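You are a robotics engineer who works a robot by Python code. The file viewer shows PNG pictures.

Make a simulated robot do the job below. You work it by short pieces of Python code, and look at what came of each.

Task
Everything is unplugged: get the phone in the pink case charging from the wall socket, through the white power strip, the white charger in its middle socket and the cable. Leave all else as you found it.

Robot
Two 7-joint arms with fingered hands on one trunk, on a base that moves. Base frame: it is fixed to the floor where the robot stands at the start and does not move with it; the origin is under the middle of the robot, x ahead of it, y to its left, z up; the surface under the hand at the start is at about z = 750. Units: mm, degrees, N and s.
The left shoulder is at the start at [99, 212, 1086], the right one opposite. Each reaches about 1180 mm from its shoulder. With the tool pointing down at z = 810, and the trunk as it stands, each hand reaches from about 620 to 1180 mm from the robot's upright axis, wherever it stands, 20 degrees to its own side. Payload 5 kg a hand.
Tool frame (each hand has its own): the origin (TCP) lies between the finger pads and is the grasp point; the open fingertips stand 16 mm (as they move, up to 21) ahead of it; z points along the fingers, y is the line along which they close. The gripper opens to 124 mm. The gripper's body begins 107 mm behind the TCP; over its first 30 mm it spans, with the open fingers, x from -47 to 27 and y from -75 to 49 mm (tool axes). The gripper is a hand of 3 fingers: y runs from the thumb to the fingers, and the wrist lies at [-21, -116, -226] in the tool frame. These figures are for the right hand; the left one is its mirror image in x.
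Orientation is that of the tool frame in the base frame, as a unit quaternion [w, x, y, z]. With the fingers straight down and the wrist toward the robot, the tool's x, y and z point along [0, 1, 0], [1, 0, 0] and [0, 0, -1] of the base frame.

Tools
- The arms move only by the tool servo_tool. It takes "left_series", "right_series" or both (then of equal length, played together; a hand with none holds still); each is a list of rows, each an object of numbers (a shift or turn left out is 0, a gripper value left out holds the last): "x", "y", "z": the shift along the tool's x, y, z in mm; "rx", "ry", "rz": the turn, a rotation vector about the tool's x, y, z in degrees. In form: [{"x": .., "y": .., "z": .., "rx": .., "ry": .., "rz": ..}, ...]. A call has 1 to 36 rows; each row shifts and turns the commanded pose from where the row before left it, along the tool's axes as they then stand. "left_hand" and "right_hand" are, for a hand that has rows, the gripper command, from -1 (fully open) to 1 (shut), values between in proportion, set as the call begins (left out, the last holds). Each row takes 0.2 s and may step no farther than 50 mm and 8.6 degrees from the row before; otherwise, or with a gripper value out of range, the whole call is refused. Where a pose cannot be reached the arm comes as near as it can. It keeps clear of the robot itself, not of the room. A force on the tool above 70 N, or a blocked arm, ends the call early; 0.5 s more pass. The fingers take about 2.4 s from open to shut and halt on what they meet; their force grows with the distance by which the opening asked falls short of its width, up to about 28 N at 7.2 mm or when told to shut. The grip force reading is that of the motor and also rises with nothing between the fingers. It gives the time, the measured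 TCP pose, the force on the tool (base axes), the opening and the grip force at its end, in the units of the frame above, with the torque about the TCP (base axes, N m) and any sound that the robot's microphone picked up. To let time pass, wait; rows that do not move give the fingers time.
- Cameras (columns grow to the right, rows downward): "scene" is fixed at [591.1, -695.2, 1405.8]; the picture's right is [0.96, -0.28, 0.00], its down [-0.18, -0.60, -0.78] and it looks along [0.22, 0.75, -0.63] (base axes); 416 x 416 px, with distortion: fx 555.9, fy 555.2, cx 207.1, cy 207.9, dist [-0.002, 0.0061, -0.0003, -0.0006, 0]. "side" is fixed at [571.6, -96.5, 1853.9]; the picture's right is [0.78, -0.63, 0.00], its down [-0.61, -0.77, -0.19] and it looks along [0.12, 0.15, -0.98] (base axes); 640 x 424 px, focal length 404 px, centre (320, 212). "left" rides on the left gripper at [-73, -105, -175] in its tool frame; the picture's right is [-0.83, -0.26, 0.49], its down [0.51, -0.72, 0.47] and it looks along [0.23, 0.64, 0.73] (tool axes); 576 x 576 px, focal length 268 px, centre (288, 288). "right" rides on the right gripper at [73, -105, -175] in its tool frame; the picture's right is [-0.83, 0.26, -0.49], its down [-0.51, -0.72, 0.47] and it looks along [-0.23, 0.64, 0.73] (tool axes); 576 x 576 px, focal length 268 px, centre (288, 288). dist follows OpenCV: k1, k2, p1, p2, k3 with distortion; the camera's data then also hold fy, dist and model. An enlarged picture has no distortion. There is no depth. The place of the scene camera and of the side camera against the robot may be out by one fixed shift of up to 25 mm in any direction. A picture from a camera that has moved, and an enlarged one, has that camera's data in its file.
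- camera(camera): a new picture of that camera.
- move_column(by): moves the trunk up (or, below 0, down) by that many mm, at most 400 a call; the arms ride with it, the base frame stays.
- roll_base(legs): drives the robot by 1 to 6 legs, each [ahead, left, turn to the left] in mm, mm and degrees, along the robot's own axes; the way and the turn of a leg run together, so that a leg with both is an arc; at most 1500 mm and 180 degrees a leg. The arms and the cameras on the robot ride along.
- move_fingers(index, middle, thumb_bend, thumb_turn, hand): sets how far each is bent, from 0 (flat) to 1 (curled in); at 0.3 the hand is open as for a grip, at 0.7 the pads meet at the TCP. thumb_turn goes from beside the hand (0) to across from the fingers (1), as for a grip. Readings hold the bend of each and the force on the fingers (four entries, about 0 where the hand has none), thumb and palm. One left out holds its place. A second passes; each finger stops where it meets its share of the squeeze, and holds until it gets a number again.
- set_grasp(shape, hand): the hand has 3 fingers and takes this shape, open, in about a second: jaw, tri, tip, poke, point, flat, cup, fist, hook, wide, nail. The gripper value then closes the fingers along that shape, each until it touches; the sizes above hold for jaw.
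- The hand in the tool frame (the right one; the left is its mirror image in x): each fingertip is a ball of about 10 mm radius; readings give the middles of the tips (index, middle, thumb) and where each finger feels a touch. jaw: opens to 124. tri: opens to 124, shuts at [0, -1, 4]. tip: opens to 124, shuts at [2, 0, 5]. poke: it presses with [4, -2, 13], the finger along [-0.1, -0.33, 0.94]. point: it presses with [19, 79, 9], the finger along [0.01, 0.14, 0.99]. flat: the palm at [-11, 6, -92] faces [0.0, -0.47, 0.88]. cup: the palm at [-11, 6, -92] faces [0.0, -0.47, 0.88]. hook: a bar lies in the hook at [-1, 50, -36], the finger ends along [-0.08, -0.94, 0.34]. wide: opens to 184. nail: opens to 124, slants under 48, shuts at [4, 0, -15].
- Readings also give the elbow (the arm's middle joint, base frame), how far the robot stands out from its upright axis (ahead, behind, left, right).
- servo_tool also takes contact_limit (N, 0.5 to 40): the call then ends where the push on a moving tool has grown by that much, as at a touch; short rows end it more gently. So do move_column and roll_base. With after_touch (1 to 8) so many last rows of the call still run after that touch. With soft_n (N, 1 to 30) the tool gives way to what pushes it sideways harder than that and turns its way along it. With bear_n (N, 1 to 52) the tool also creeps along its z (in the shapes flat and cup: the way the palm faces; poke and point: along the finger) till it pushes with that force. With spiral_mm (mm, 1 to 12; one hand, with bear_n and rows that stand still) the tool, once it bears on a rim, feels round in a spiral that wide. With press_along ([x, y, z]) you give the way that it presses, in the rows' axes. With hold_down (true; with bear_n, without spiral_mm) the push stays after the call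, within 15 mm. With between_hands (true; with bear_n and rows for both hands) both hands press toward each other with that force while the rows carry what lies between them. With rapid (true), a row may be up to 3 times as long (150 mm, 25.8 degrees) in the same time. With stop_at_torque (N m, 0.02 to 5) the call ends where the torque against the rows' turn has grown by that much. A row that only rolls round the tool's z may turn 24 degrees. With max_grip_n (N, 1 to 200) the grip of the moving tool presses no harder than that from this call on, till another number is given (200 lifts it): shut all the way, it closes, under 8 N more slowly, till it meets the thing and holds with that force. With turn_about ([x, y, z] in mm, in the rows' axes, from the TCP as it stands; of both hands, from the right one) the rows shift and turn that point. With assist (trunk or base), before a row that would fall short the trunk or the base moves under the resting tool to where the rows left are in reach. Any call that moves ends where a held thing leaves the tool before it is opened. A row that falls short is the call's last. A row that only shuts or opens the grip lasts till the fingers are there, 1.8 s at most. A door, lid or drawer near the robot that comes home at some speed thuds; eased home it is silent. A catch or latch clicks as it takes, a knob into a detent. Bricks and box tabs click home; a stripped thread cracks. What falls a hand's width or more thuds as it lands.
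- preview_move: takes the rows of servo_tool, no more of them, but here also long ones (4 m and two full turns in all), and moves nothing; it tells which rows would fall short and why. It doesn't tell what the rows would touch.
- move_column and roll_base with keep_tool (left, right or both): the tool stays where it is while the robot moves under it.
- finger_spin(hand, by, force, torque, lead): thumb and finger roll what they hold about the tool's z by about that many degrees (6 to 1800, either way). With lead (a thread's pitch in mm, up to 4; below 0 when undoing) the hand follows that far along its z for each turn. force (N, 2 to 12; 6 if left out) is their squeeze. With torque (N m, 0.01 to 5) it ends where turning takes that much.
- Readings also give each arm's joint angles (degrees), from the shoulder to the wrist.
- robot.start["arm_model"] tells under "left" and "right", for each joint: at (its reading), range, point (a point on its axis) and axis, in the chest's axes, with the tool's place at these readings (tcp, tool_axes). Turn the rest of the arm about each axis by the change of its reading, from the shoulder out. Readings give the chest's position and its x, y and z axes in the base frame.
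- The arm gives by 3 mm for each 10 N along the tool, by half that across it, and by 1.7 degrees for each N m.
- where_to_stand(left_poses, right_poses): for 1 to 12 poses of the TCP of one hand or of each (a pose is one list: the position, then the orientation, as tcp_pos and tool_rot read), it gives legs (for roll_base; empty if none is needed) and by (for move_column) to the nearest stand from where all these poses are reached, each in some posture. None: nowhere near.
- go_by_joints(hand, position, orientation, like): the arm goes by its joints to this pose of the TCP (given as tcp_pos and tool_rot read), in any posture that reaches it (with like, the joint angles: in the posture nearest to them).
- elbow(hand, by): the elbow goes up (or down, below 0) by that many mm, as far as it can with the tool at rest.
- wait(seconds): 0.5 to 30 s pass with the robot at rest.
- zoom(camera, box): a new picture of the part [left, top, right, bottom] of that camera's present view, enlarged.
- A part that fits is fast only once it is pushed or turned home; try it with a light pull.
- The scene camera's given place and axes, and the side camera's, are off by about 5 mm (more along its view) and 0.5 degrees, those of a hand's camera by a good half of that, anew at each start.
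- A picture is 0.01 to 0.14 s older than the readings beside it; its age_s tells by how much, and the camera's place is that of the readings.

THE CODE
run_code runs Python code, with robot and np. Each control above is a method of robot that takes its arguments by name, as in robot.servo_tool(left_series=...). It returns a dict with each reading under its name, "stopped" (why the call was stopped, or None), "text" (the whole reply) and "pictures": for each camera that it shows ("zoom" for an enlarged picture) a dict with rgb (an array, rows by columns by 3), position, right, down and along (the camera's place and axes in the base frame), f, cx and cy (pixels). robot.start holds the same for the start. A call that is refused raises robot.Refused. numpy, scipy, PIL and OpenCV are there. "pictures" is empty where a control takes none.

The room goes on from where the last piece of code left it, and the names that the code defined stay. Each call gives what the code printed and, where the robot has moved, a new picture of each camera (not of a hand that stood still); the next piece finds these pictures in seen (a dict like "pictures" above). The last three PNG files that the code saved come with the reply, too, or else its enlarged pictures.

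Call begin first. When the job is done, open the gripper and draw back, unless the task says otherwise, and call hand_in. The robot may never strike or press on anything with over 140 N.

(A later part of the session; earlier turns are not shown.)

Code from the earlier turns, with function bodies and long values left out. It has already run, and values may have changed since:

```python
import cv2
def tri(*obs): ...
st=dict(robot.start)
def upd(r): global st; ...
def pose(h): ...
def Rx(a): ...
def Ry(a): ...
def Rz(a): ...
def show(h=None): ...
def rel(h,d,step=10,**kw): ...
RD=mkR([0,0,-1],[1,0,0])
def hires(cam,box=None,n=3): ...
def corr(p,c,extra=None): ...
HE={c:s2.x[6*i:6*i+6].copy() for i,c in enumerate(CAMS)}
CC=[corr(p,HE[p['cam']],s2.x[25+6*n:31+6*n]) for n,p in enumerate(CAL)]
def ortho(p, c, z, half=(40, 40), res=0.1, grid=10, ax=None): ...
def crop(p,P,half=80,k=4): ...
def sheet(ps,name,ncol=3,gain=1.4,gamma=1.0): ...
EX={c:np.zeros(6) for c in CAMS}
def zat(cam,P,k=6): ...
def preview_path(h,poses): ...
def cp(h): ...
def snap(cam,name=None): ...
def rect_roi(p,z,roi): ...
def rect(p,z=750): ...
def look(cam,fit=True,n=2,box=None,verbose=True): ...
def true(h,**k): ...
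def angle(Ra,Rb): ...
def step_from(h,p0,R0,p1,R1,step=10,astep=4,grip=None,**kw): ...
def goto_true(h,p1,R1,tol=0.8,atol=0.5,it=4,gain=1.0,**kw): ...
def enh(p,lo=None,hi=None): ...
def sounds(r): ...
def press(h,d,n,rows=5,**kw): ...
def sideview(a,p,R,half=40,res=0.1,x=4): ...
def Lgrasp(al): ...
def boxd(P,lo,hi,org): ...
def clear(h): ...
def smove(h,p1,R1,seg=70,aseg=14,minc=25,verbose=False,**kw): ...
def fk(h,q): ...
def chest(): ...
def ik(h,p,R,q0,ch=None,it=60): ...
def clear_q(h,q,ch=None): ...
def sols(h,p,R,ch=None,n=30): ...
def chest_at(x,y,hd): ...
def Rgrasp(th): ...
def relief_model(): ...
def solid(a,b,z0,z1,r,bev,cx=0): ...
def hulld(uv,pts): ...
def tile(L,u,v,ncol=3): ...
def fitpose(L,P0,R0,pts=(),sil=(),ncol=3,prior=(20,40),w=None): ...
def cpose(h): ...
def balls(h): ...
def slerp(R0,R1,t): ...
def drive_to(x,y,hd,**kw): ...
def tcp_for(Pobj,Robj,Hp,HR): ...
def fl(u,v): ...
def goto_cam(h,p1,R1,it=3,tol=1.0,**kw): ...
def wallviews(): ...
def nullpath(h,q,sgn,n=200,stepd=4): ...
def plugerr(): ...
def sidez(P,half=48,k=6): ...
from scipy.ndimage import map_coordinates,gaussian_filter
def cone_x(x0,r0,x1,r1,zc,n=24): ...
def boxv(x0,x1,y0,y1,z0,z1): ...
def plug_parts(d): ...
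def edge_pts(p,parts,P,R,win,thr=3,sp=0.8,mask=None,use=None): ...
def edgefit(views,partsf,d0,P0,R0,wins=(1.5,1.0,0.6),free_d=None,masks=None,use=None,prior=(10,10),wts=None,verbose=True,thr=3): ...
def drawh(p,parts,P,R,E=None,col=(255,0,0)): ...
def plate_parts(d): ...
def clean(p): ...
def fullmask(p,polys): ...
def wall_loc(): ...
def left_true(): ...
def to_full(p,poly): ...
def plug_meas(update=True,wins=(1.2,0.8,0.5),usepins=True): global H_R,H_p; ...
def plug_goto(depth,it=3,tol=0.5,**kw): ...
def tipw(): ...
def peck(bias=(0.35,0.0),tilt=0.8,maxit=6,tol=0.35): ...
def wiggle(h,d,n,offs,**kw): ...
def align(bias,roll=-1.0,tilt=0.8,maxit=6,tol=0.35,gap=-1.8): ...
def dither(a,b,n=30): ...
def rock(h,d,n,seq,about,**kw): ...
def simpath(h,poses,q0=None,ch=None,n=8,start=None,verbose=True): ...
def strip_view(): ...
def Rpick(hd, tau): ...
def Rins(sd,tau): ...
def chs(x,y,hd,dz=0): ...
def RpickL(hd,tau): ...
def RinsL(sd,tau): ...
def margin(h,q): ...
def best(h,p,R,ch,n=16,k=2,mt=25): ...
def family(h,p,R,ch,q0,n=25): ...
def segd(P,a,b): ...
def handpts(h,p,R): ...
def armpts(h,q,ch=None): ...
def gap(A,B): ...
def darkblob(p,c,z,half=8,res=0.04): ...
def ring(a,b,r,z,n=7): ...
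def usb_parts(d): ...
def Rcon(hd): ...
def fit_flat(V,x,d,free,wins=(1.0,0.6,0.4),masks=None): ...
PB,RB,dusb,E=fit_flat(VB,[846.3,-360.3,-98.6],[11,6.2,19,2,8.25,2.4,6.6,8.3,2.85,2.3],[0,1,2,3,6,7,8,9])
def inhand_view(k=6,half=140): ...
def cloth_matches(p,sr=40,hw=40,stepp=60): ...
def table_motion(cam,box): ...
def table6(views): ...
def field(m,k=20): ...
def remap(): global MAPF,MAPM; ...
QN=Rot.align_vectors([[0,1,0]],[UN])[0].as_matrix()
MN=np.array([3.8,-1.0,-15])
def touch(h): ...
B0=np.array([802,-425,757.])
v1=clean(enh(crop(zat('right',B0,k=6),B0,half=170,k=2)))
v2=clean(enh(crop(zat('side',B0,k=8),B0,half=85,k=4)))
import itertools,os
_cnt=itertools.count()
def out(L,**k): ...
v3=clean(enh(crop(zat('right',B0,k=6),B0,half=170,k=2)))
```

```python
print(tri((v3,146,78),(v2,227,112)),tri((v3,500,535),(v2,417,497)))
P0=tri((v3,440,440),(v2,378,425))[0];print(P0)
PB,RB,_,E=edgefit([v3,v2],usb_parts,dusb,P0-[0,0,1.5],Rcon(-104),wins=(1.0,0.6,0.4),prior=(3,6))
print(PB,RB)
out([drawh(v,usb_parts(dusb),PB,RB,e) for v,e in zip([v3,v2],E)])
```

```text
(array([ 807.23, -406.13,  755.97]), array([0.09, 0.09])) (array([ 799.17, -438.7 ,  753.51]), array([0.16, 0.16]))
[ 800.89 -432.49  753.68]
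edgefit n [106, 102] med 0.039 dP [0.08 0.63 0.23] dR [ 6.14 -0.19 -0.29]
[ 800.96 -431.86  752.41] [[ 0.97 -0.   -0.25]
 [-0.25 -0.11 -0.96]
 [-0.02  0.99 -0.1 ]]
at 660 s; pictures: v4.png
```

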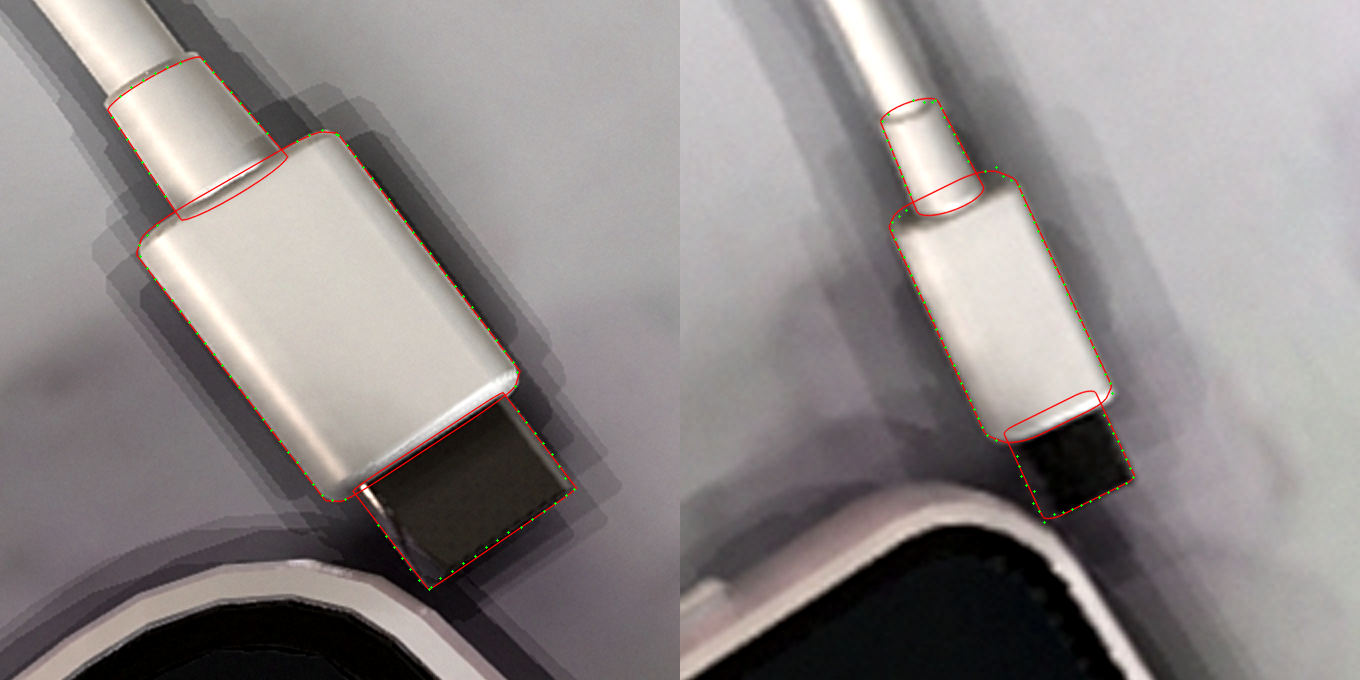

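```python
def nail_pick(PB,hd,s=11):
    Rc=Rcon(hd);Rp=Rpick(hd,0)@QN;G=np.array(PB)-s*Rc[:,2];G[2]=761;pg=G-Rp@MN
    upd(robot.servo_tool(right_series=[{}]*2,right_hand=0.76,max_grip_n=200))
    smove('right',pg+[0,0,35],Rp)
    p,R=goto_true('right',pg+[0,0,12],Rp,tol=0.7,it=3,step=10)
    step_from('right',p,R,pg+[0,0,-3],Rp,step=1,contact_limit=1.5)
    p,R=true('right',verbose=False);ft=np.array(st['right_fingertips']);print(p-pg,p+ft@R.T)
    return G,pg,Rp,p,R
G,pg,RpB,p,R=nail_pick(PB,-104.5)
out([enh(zat('right',G,k=5))])
```

```text
right err [ -0.98   0.43 -24.24] 0.32
  right err [ 0.23 -1.07  0.56] 0.66
  right err [-0.67  0.37  0.24] 0.32
  right err [ 0.76 -0.21 -0.22] 0.36
STOPPED stopped in row 13 (right hand): the force on the tool changed by as much as was asked; the commanded pose now lies on the row's line, as far along as the tool got
[ 0.41 -0.1   0.08] [[ 821.79 -425.88  761.78]
 [ 792.64 -435.4   803.12]
 [ 787.46 -417.09  760.63]]
at 670 s; pictures: scene, right, side, v5.png
```

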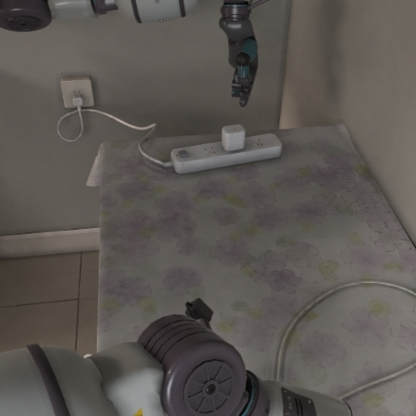

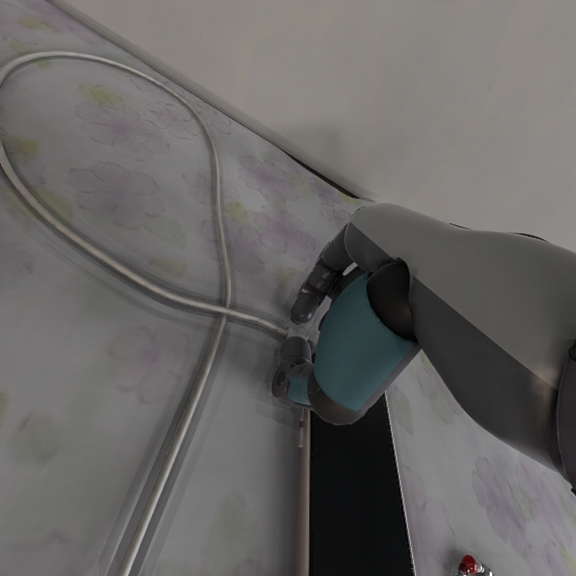

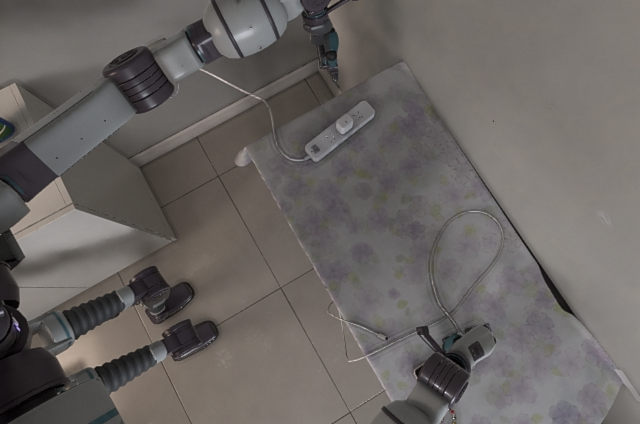

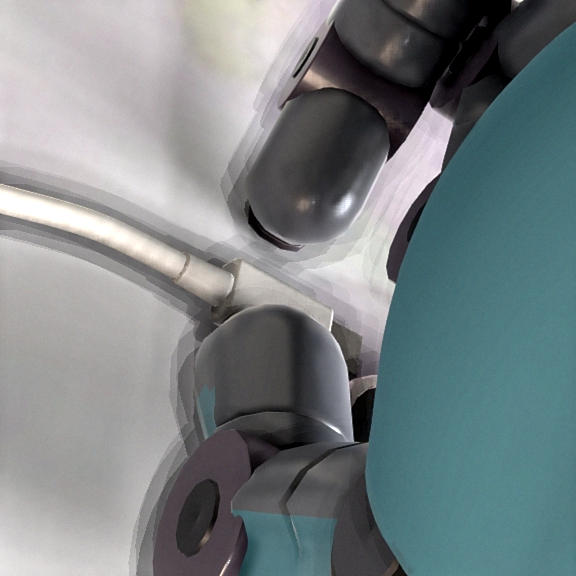

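```python
r=press('right',[0,0,-1],2,rows=4)
r=press('right',[0,0,-1],2,rows=10,right_hand=1,max_grip_n=6);print(st['right_width'],st['right_finger forces'],touch('right'))
p,R=pose('right');pt,Rt=true('right',verbose=False);print(pt-p)
Hp=R.T@(np.array([PB[0],PB[1],753.5])-(pt if np.linalg.norm(pt-p)<2.5 else p));HR=R.T@Rcon(-104.5);print(Hp)
rel('right',[0,0,20],step=4);print(st['right_width'],touch('right'))
ok=st['right_finger forces'][0]>2
ok=ok and smove('right',*tcp_for([748,-436,773],Rcon(-116),Hp,HR),seg=60,step=6,astep=2)
ok=ok and smove('right',*tcp_for([773,-434.5,772],Rcon(-110),Hp,HR),seg=60,step=5,astep=2)
print(st['right_width'],touch('right'))
if ok: r=rel('right',[0,0,-8],step=1,contact_limit=1.5)
EX['right']=np.zeros(6);Pt=np.array([773,-434.5,764]);a0=zat('right',Pt,k=5)
out([enh(a0)])
```

```text
1.4 [4.1, 0.1, 0.0, 0.0, 4.7, 0.0] ['right_touch: [[0.9, 2.7, -6.4], -, [2.1, -6.3, -8.4]]']
[0.57 0.8  0.07]
[-7.19 -0.37 -7.09]
1.7 ['right_touch: [[1.0, 2.9, -6.1], -, [2.1, -6.6, -6.3]]']
1.7 ['right_touch: [[0.7, 3.4, -5.9], -, [2.4, -6.7, -7.5]]']
STOPPED stopped in row 8 (right hand): the force on the tool changed by as much as was asked; the commanded pose now lies on the row's line, as far along as the tool got
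at 681 s; pictures: scene, right, side, v6.png
```

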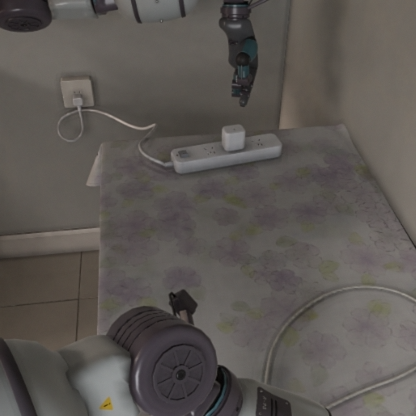

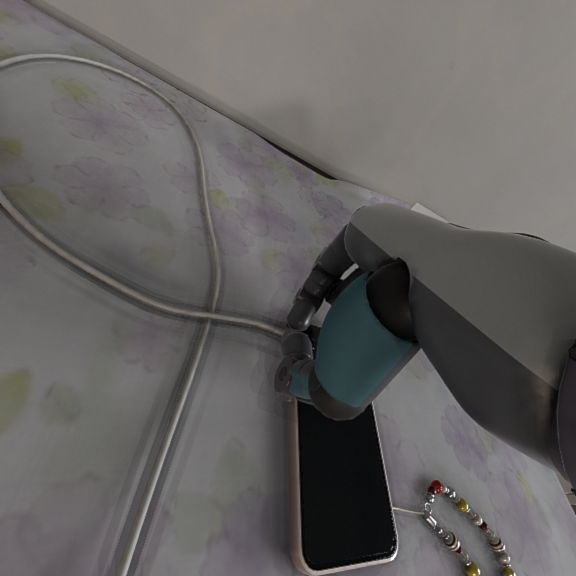

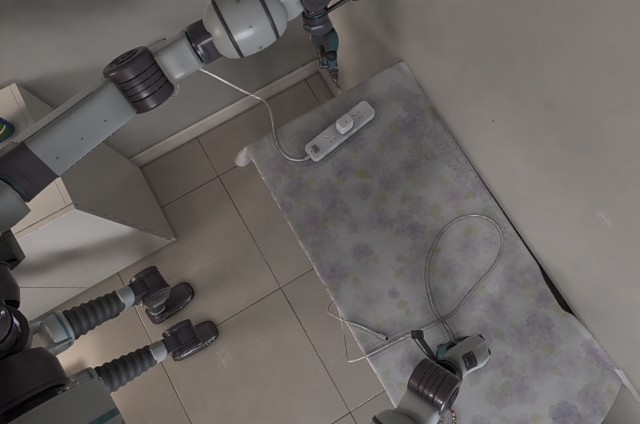

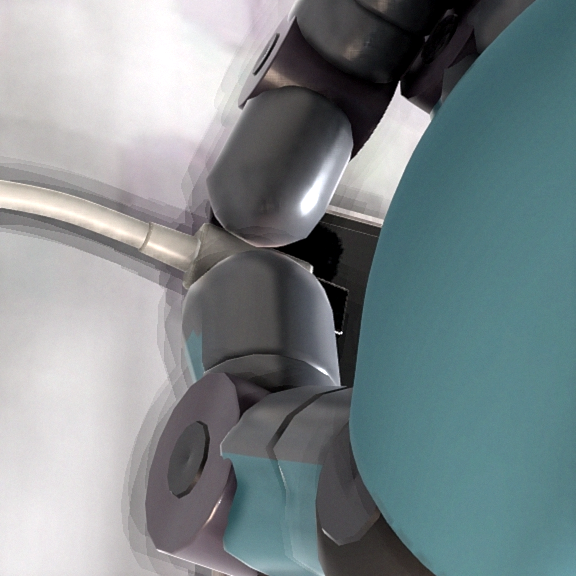

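```python
r=upd(robot.servo_tool(right_series=[{}]*5,right_hand=0.70));print(sounds(r))
a1=zat('right',Pt,k=5)
rel('right',[0,0,30],step=5)
p,R=pose('right');smove('right',p+[60,-90,30],Rz(0)@RD)
remap();look('right')
B0=np.array([776,-426,763.])
v3=clean(enh(crop(zat('right',B0,k=6),B0,half=160,k=2)));v2=clean(enh(crop(zat('side',B0,k=8),B0,half=80,k=4)))
out([enh(a1),v3,v2])
```

```text
[]
locate right 54 med 0.036 corr [ 0.79  0.72 -0.72 -0.09  0.    0.01]
at 692 s; pictures: scene, right, side, v7.png
```

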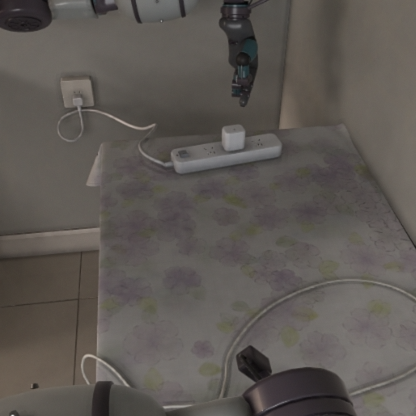

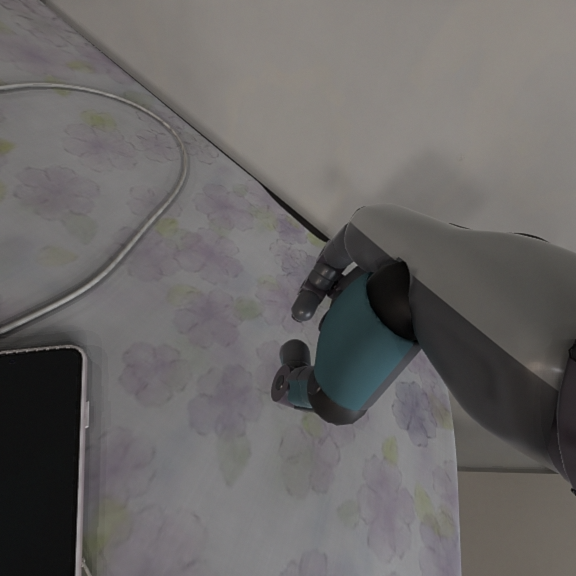

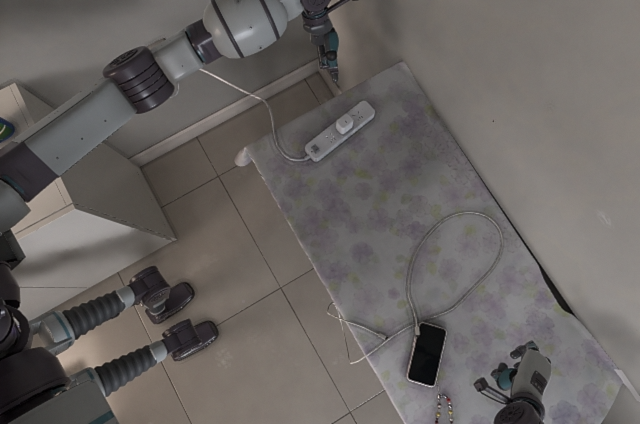

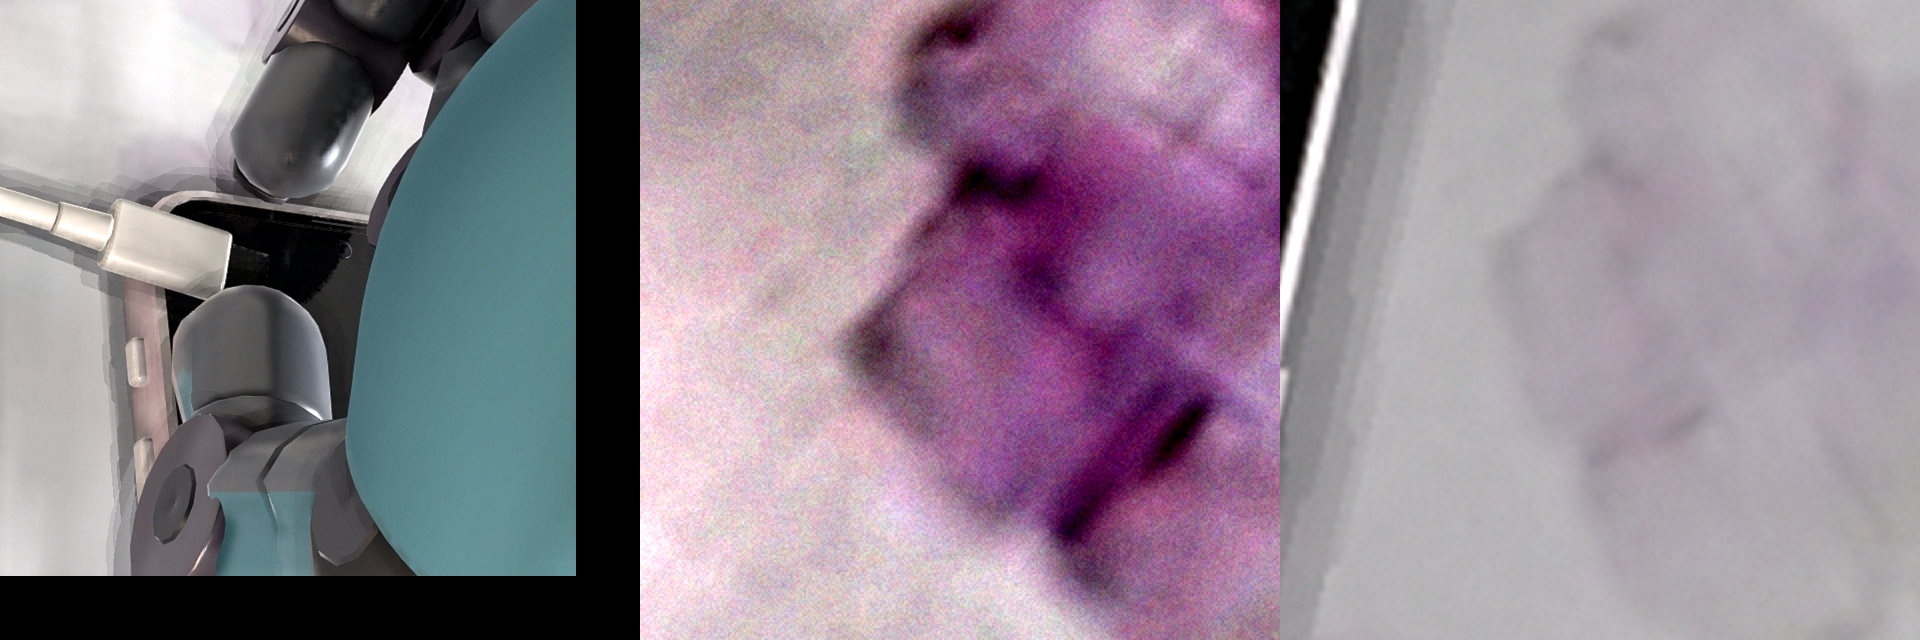

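```python
show('right');print(sounds({'text':st['text']}))
ps=corr(hires('side',[320,265,560,424],n=3),HE['side'],EX['side'])
out([ortho(ps,[700,-400],761,half=(170,200),res=0.4,grid=20),ortho(CC[15],[700,-400],761,half=(170,200),res=0.4,grid=20)[:,100:]],ncol=1)
out([enh(zat('side',[680,-370,761],k=6)),enh(zat('side',[650,-490,761],k=6))])
```

```text
right p [ 835.7 -519.5  817.8] z [-0.  0. -1.] y [1. 0. 0.] F [-0.4, 0.2, 0.4] M [0.03, -0.03, -0.02] w 19.3 g 0.0 
   j [84.9, 61.1, -44.9, 67.7, 73.8, -56.6, -6.3] el [281.7, -468.9, 1028.4] ff [0.0, 0.0, 0.1, 0.0, 0.0, 0.0]
[]
at 693 s; pictures: v8.png, v9.png
```

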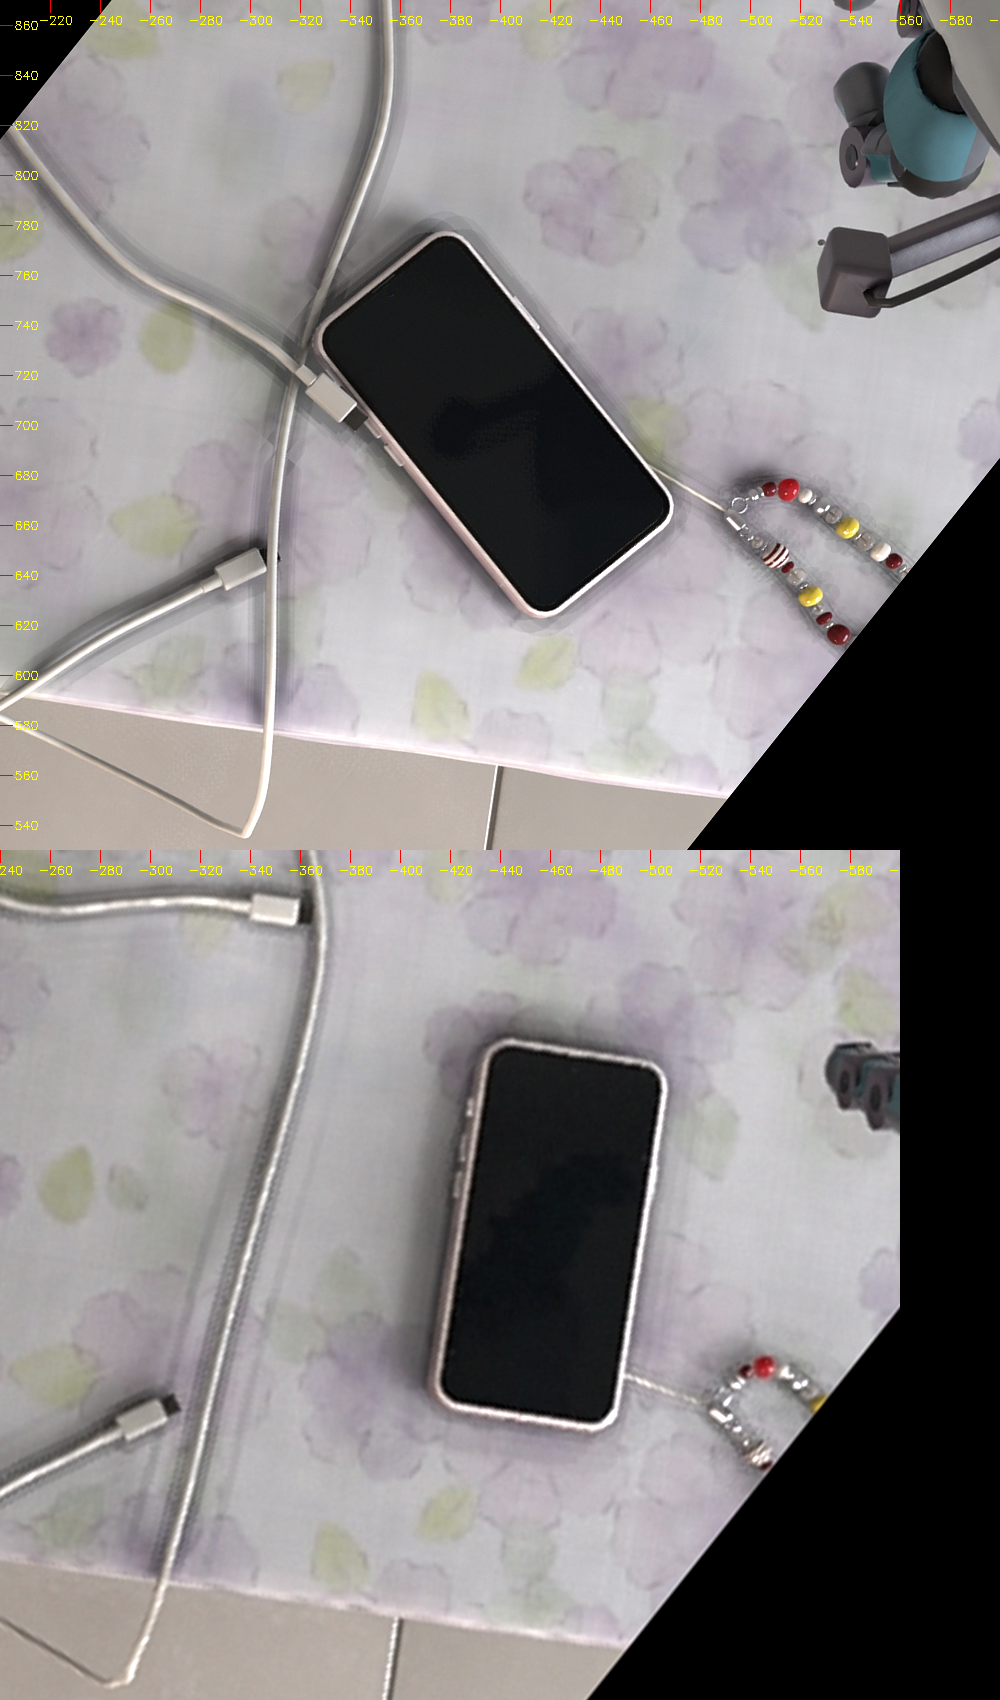

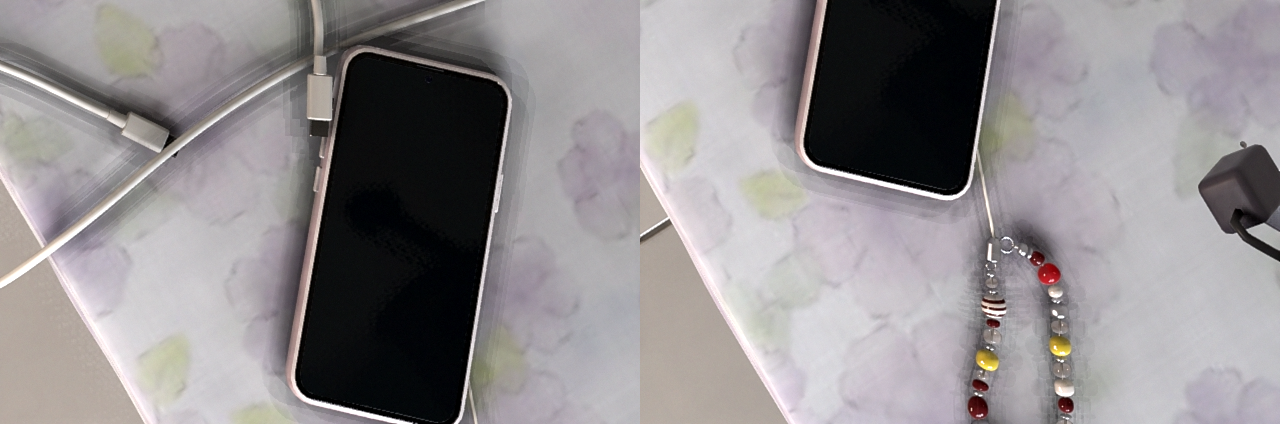

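```python
_upd0=upd
def upd(r):
    s=[l for l in r.get('text','').split('\n') if l.startswith('heard')]
    if s: print('   >>',s,r.get('clock'))
    return _upd0(r)
s0=zat('side',[700,-380,761],k=5);upd(robot.wait(seconds=4));s1=zat('side',[700,-380,761],k=5)
print(np.abs(gaussian_filter(s0['rgb'].astype(float)-s1['rgb'],(1.5,1.5,0))).max())
smove('right',[760,-420,830],Rz(0)@RD);look('right')
B0=np.array([712,-333,758.])
v3=clean(enh(crop(zat('right',B0,k=6),B0,half=200,k=1)));v2=clean(enh(crop(zat('side',B0,k=8),B0,half=100,k=3)))
smove('right',[700,-430,800],Rz(-10)@RD);look('right')
v1=clean(enh(crop(zat('right',B0,k=6),B0,half=200,k=1)))
out([v3,v1,v2])
```

```text
63.35072324901297
locate right 65 med 0.039 corr [ 0.3   1.21  0.76  0.01 -0.04  0.17]
locate right 61 med 0.045 corr [ 0.76 -1.28  0.49 -0.08 -0.01  0.09]
at 701 s; pictures: scene, right, side, v10.png
```

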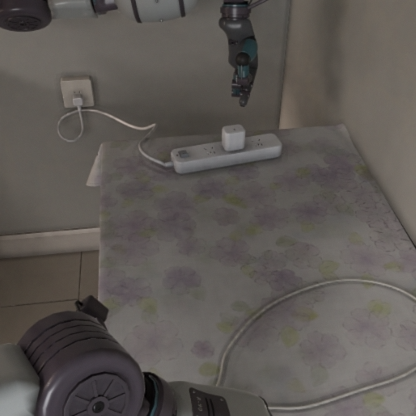

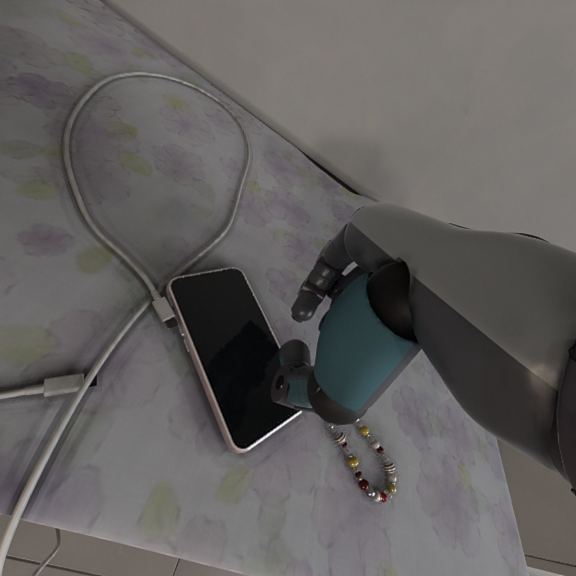

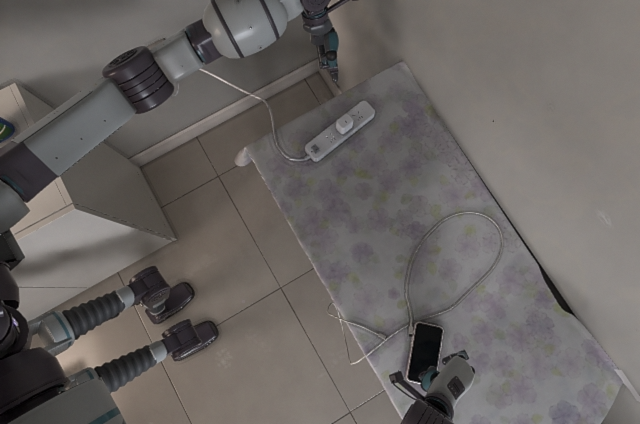

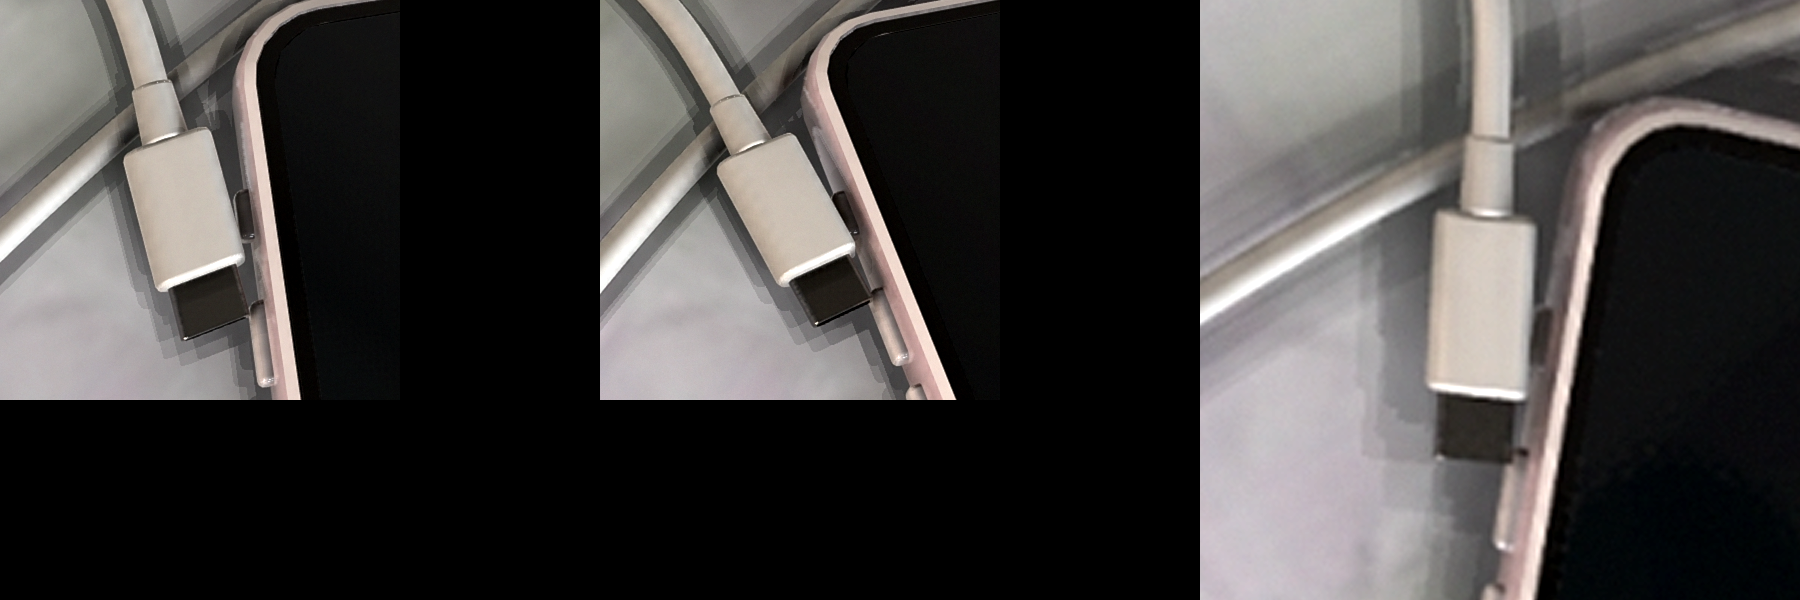

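```python
s2=zat('side',[700,-380,761],k=5)
d=lambda a,b:np.clip(128+2*(a['rgb'].astype(float)-b['rgb']),0,255)
out([d(s0,s1),d(s1,s2),enh(s2)])
P0=tri((v3,203,278),(v2,278,395),(v1,222,272));print(P0)
PB,RB,_,E=edgefit([v3,v1,v2],usb_parts,dusb,P0[0]-[0,0,1.5],Rcon(-132),wins=(1.2,0.8,0.5),prior=(3,8))
print(PB,RB)
out([drawh(v,usb_parts(dusb),PB,RB,e) for v,e in zip([v3,v1,v2],E)])
```

```text
(array([ 703.84, -338.94,  756.77]), array([0.27, 0.07, 0.22]))
edgefit n [103, 96, 106] med 0.047 dP [0.05 0.44 2.32] dR [-4.2  -2.68 -2.43]
[ 703.89 -338.5   757.58] [[ 0.71 -0.05 -0.7 ]
 [-0.7   0.07 -0.71]
 [ 0.08  1.    0.02]]
at 701 s; pictures: v11.png, v12.png
```

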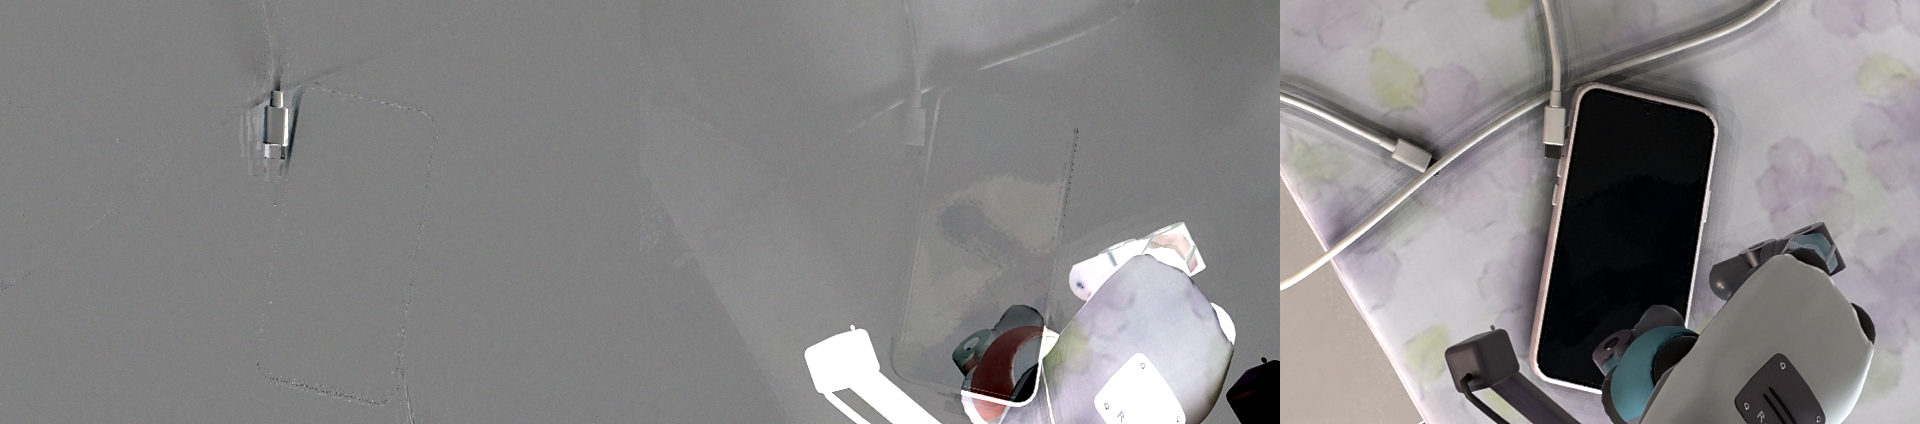

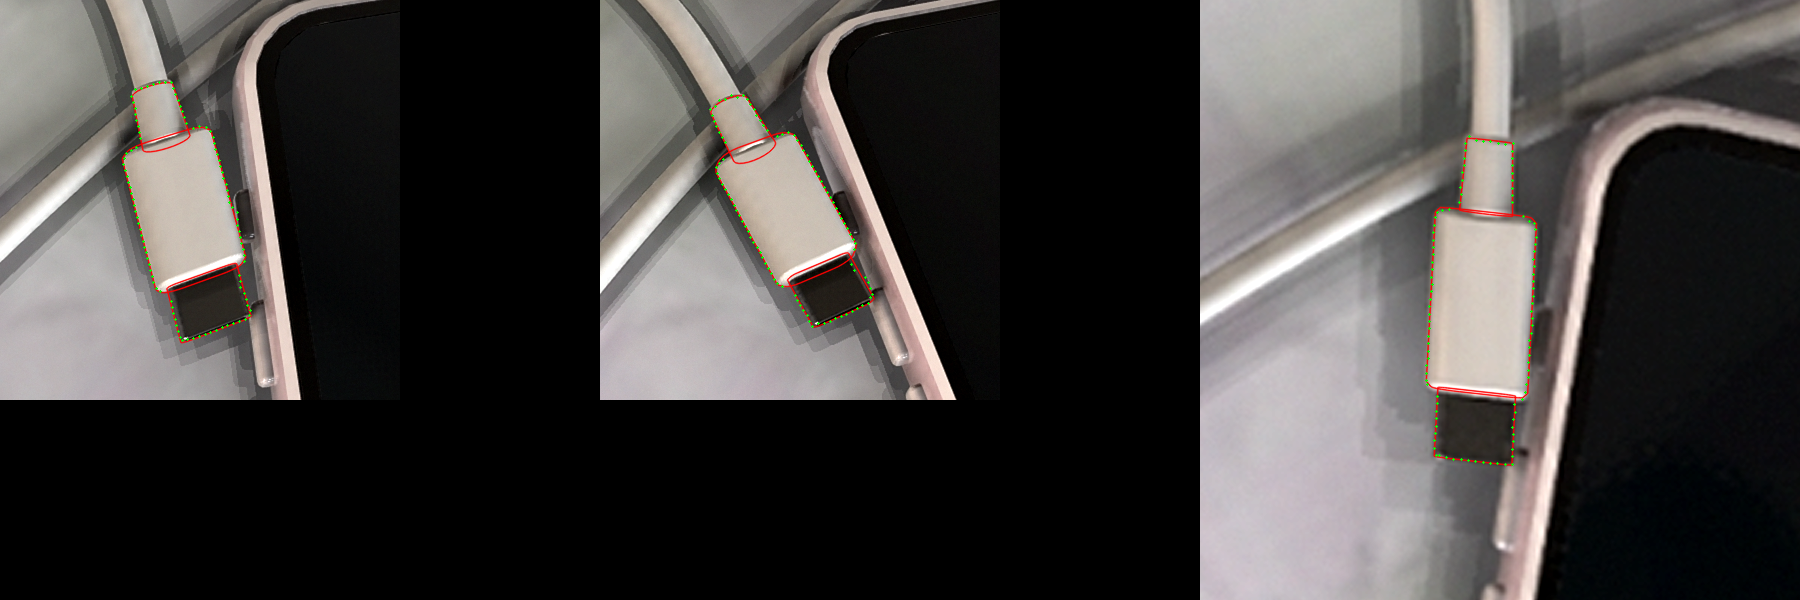

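```python
def phone_parts(d):
    L,W,H,r,bv=d
    return [np.vstack([ring(L-2*e,W-2*e,max(r-e,.1),z,n=9) for z,e in((0,bv),(bv*0.3,bv*0.3),(bv,0),(H-bv,0),(H-bv*0.3,bv*0.3),(H,bv))])]
def screen_fit(p,c,z=760.5,half=110,res=0.2):
    o=ortho(p,c,z,half=(half,half),res=res,grid=0);g=gaussian_filter(cv2.cvtColor(o,cv2.COLOR_RGB2GRAY).astype(float),1)
    m=((g<0.5*np.median(g[g>5]))&(cv2.erode((o.sum(2)>0).astype(np.uint8),np.ones((3,3)))>=0)).astype(np.uint8)
    m=cv2.morphologyEx(m,cv2.MORPH_OPEN,np.ones((15,15),np.uint8))
    n,lab=cv2.connectedComponents(m);k=lab[lab.shape[0]//2,lab.shape[1]//2]
    v,u=np.nonzero(lab==k);P=np.c_[c[0]+half-(v+.5)*res,c[1]+half-(u+.5)*res].astype(np.float32)
    (cx,cy),(w,h),a=cv2.minAreaRect(P)
    if w<h: w,h,a=h,w,a+90
    a=(a+90)%180-90;return np.array([cx,cy]),a,w,h
print('now',screen_fit(ps,[701,-398],half=100));print('start',screen_fit(CC[15],[717,-460],half=90))
upd(robot.set_grasp(shape='tri',hand='right'));upd(robot.servo_tool(right_series=[{}]*2,right_hand=-0.5));print(st['right_width'],st['right_fingertips'])
```

```text
now (array([ 700.56, -398.33]), 38.85096740722656, 145.8260955810547, 71.1385498046875)
start (array([ 716.26, -460.49]), -8.722579956054688, 144.4825439453125, 69.78780364990234)
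92.0 [[12.2, 55.3, 5.0], [-12.6, 56.5, 4.8], [0.4, -57.3, 2.7]]
at 703 s; pictures: scene, right, side
```

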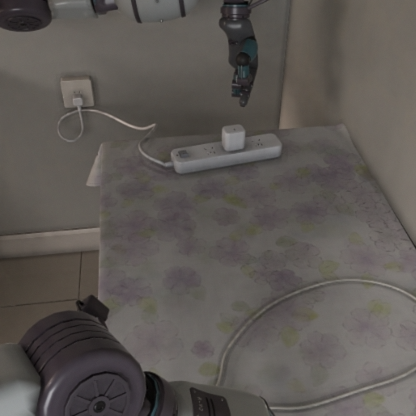

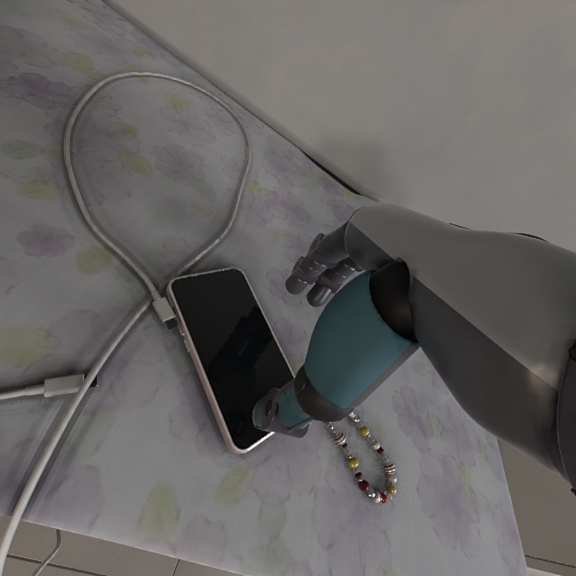

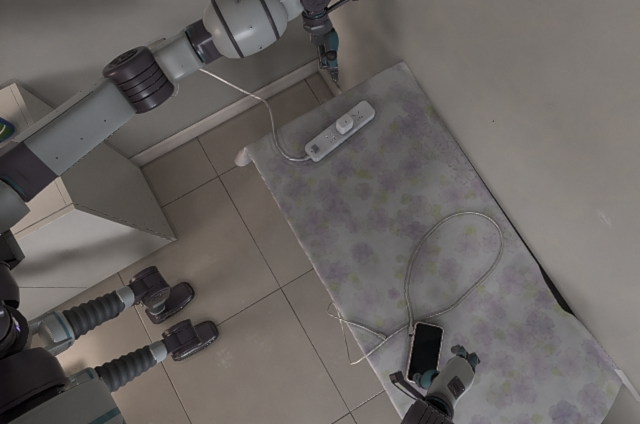

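```python
def phgrip(c,hd,z):
    a=Rz(hd)@[1,0,0];R=Rz(hd-90)@RD@Rx(-1.2).T if False else Rz(hd-90)@RD
    return np.r_[np.array(c)-20*a[:2],z]-R@[0,-0.7,0],R
pA,RA=phgrip([700.6,-398.3],38.85,768);pZ,RZ=phgrip([716.3,-460.5],-8.7,768)
simpath('right',[(pA+[0,0,40],RA),(pA,RA),(pZ,RZ),(pZ+[0,0,60],RZ)]);print(preview_path('right',[(pA+[0,0,40],RA),(pA,RA),(pZ,RZ),(pZ+[0,0,60],RZ)]))
smove('right',pA+[0,0,35],RA)
p,R=goto_true('right',pA+[0,0,22],RA,it=2)
r=step_from('right',p,R,pA+[0,0,-5],RA,step=1.5,contact_limit=1.5);show('right');print(touch('right'))
p,R=true('right',verbose=False);ft=np.array(st['right_fingertips']);print(p+ft@R.T)
out([enh(zat('right',pA,k=2)),enh(zat('side',pA,k=5))])
```

```text
[ 685. -411.  808.] [ 71.  72. -45. 109.  39. -82.  81.] {'cab': 593, 'items': 508, 'table': 200, 'wallL': 886} [ 187. -503. 1047.]
[ 685. -411.  768.] [ 68.  71. -47. 107.  36. -79.  82.] {'cab': 593, 'items': 508, 'table': 167, 'wallL': 886} [ 187. -499. 1034.]
[ 696. -458.  768.] [  74.   59.  -44.   93.   33. -109.  111.] {'cab': 593, 'items': 508, 'table': 163, 'wallL': 886} [ 265. -456.  980.]
[ 696. -458.  828.] [  80.   61.  -46.   95.   37. -113.  110.] {'cab': 593, 'items': 508, 'table': 169, 'wallL': 886} [ 270. -467. 1012.]
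every row is in reach
right fingertips at the last pose, as now bent (base frame): [[701.0, -514.0, 823.0], [676.0, -510.0, 823.0], [706.0, -401.0, 826.0]]
  right err [ -2.22  -2.2  -12.62] 0.26
  right err [-0.44  0.88  0.66] 0.23
  right err [ 0.07 -1.05 -0.77] 0.31
STOPPED stopped in row 18 (right hand): the force on the tool changed by as much as was asked; the commanded pose now lies on the row's line, as far along as the tool got
right p [ 683.7 -409.9  766.6] z [-0.  0. -1.] y [ 0.62 -0.78 -0.  ] F [0.6, -0.7, 0.4] M [0.0, -0.01, 0.01] w 92.5 g 0.0 
   j [69.3, 71.7, -48.1, 107.7, 36.6, -79.2, 83.0] el [188.5, -501.0, 1037.0] ff [0.0, 0.0, 0.1, 0.0, 0.1, 0.0]
STOPPED stopped in row 18 (right hand): the force on the tool changed by as much as was asked; the commanded pose now lies on the row's line, as far along as the tool got
[]
[[ 729.9  -445.76  761.47]
 [ 712.55 -461.38  761.28]
 [ 650.05 -365.74  763.04]]
at 713 s; pictures: scene, right, side, v13.png
```

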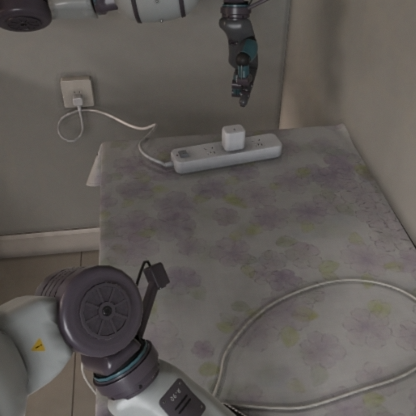

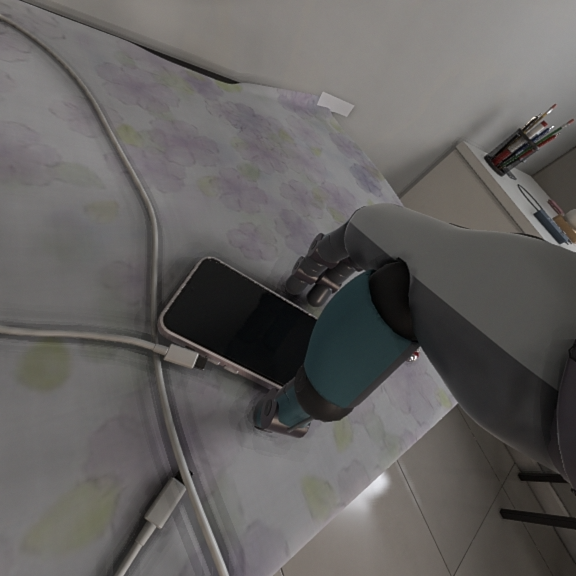

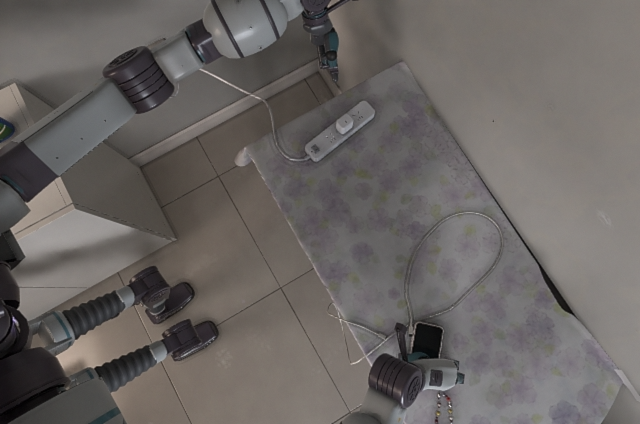

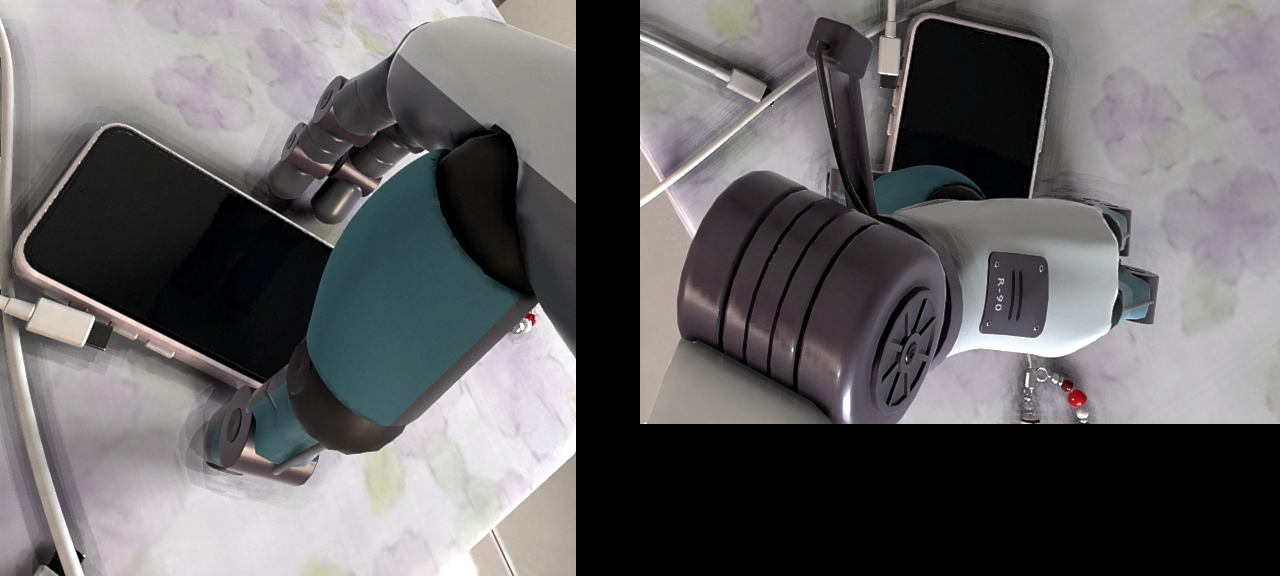

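```python
rel('right',[0,0,0.8],step=1)
r=upd(robot.servo_tool(right_series=[{}]*8,right_hand=0.0,max_grip_n=5));show('right');print(touch('right'))
out([enh(zat('right',pA,k=2)),enh(zat('side',pA,k=5))])
```

```text
right p [ 683.7 -409.8  767. ] z [-0.  0. -1.] y [ 0.62 -0.78 -0.  ] F [-1.1, 0.3, 0.2] M [0.0, 0.01, -0.01] w 72.8 g 4.6 
   j [69.3, 71.7, -48.0, 107.7, 36.7, -79.2, 83.0] el [188.5, -501.0, 1037.0] ff [1.9, 1.5, 0.1, 0.1, 3.9, 0.1]
['right_touch: [[12.0, 37.5, 5.0], [-13.3, 38.9, 4.8], [0.3, -38.1, 5.0]]']
at 716 s; pictures: scene, right, side, v14.png
```

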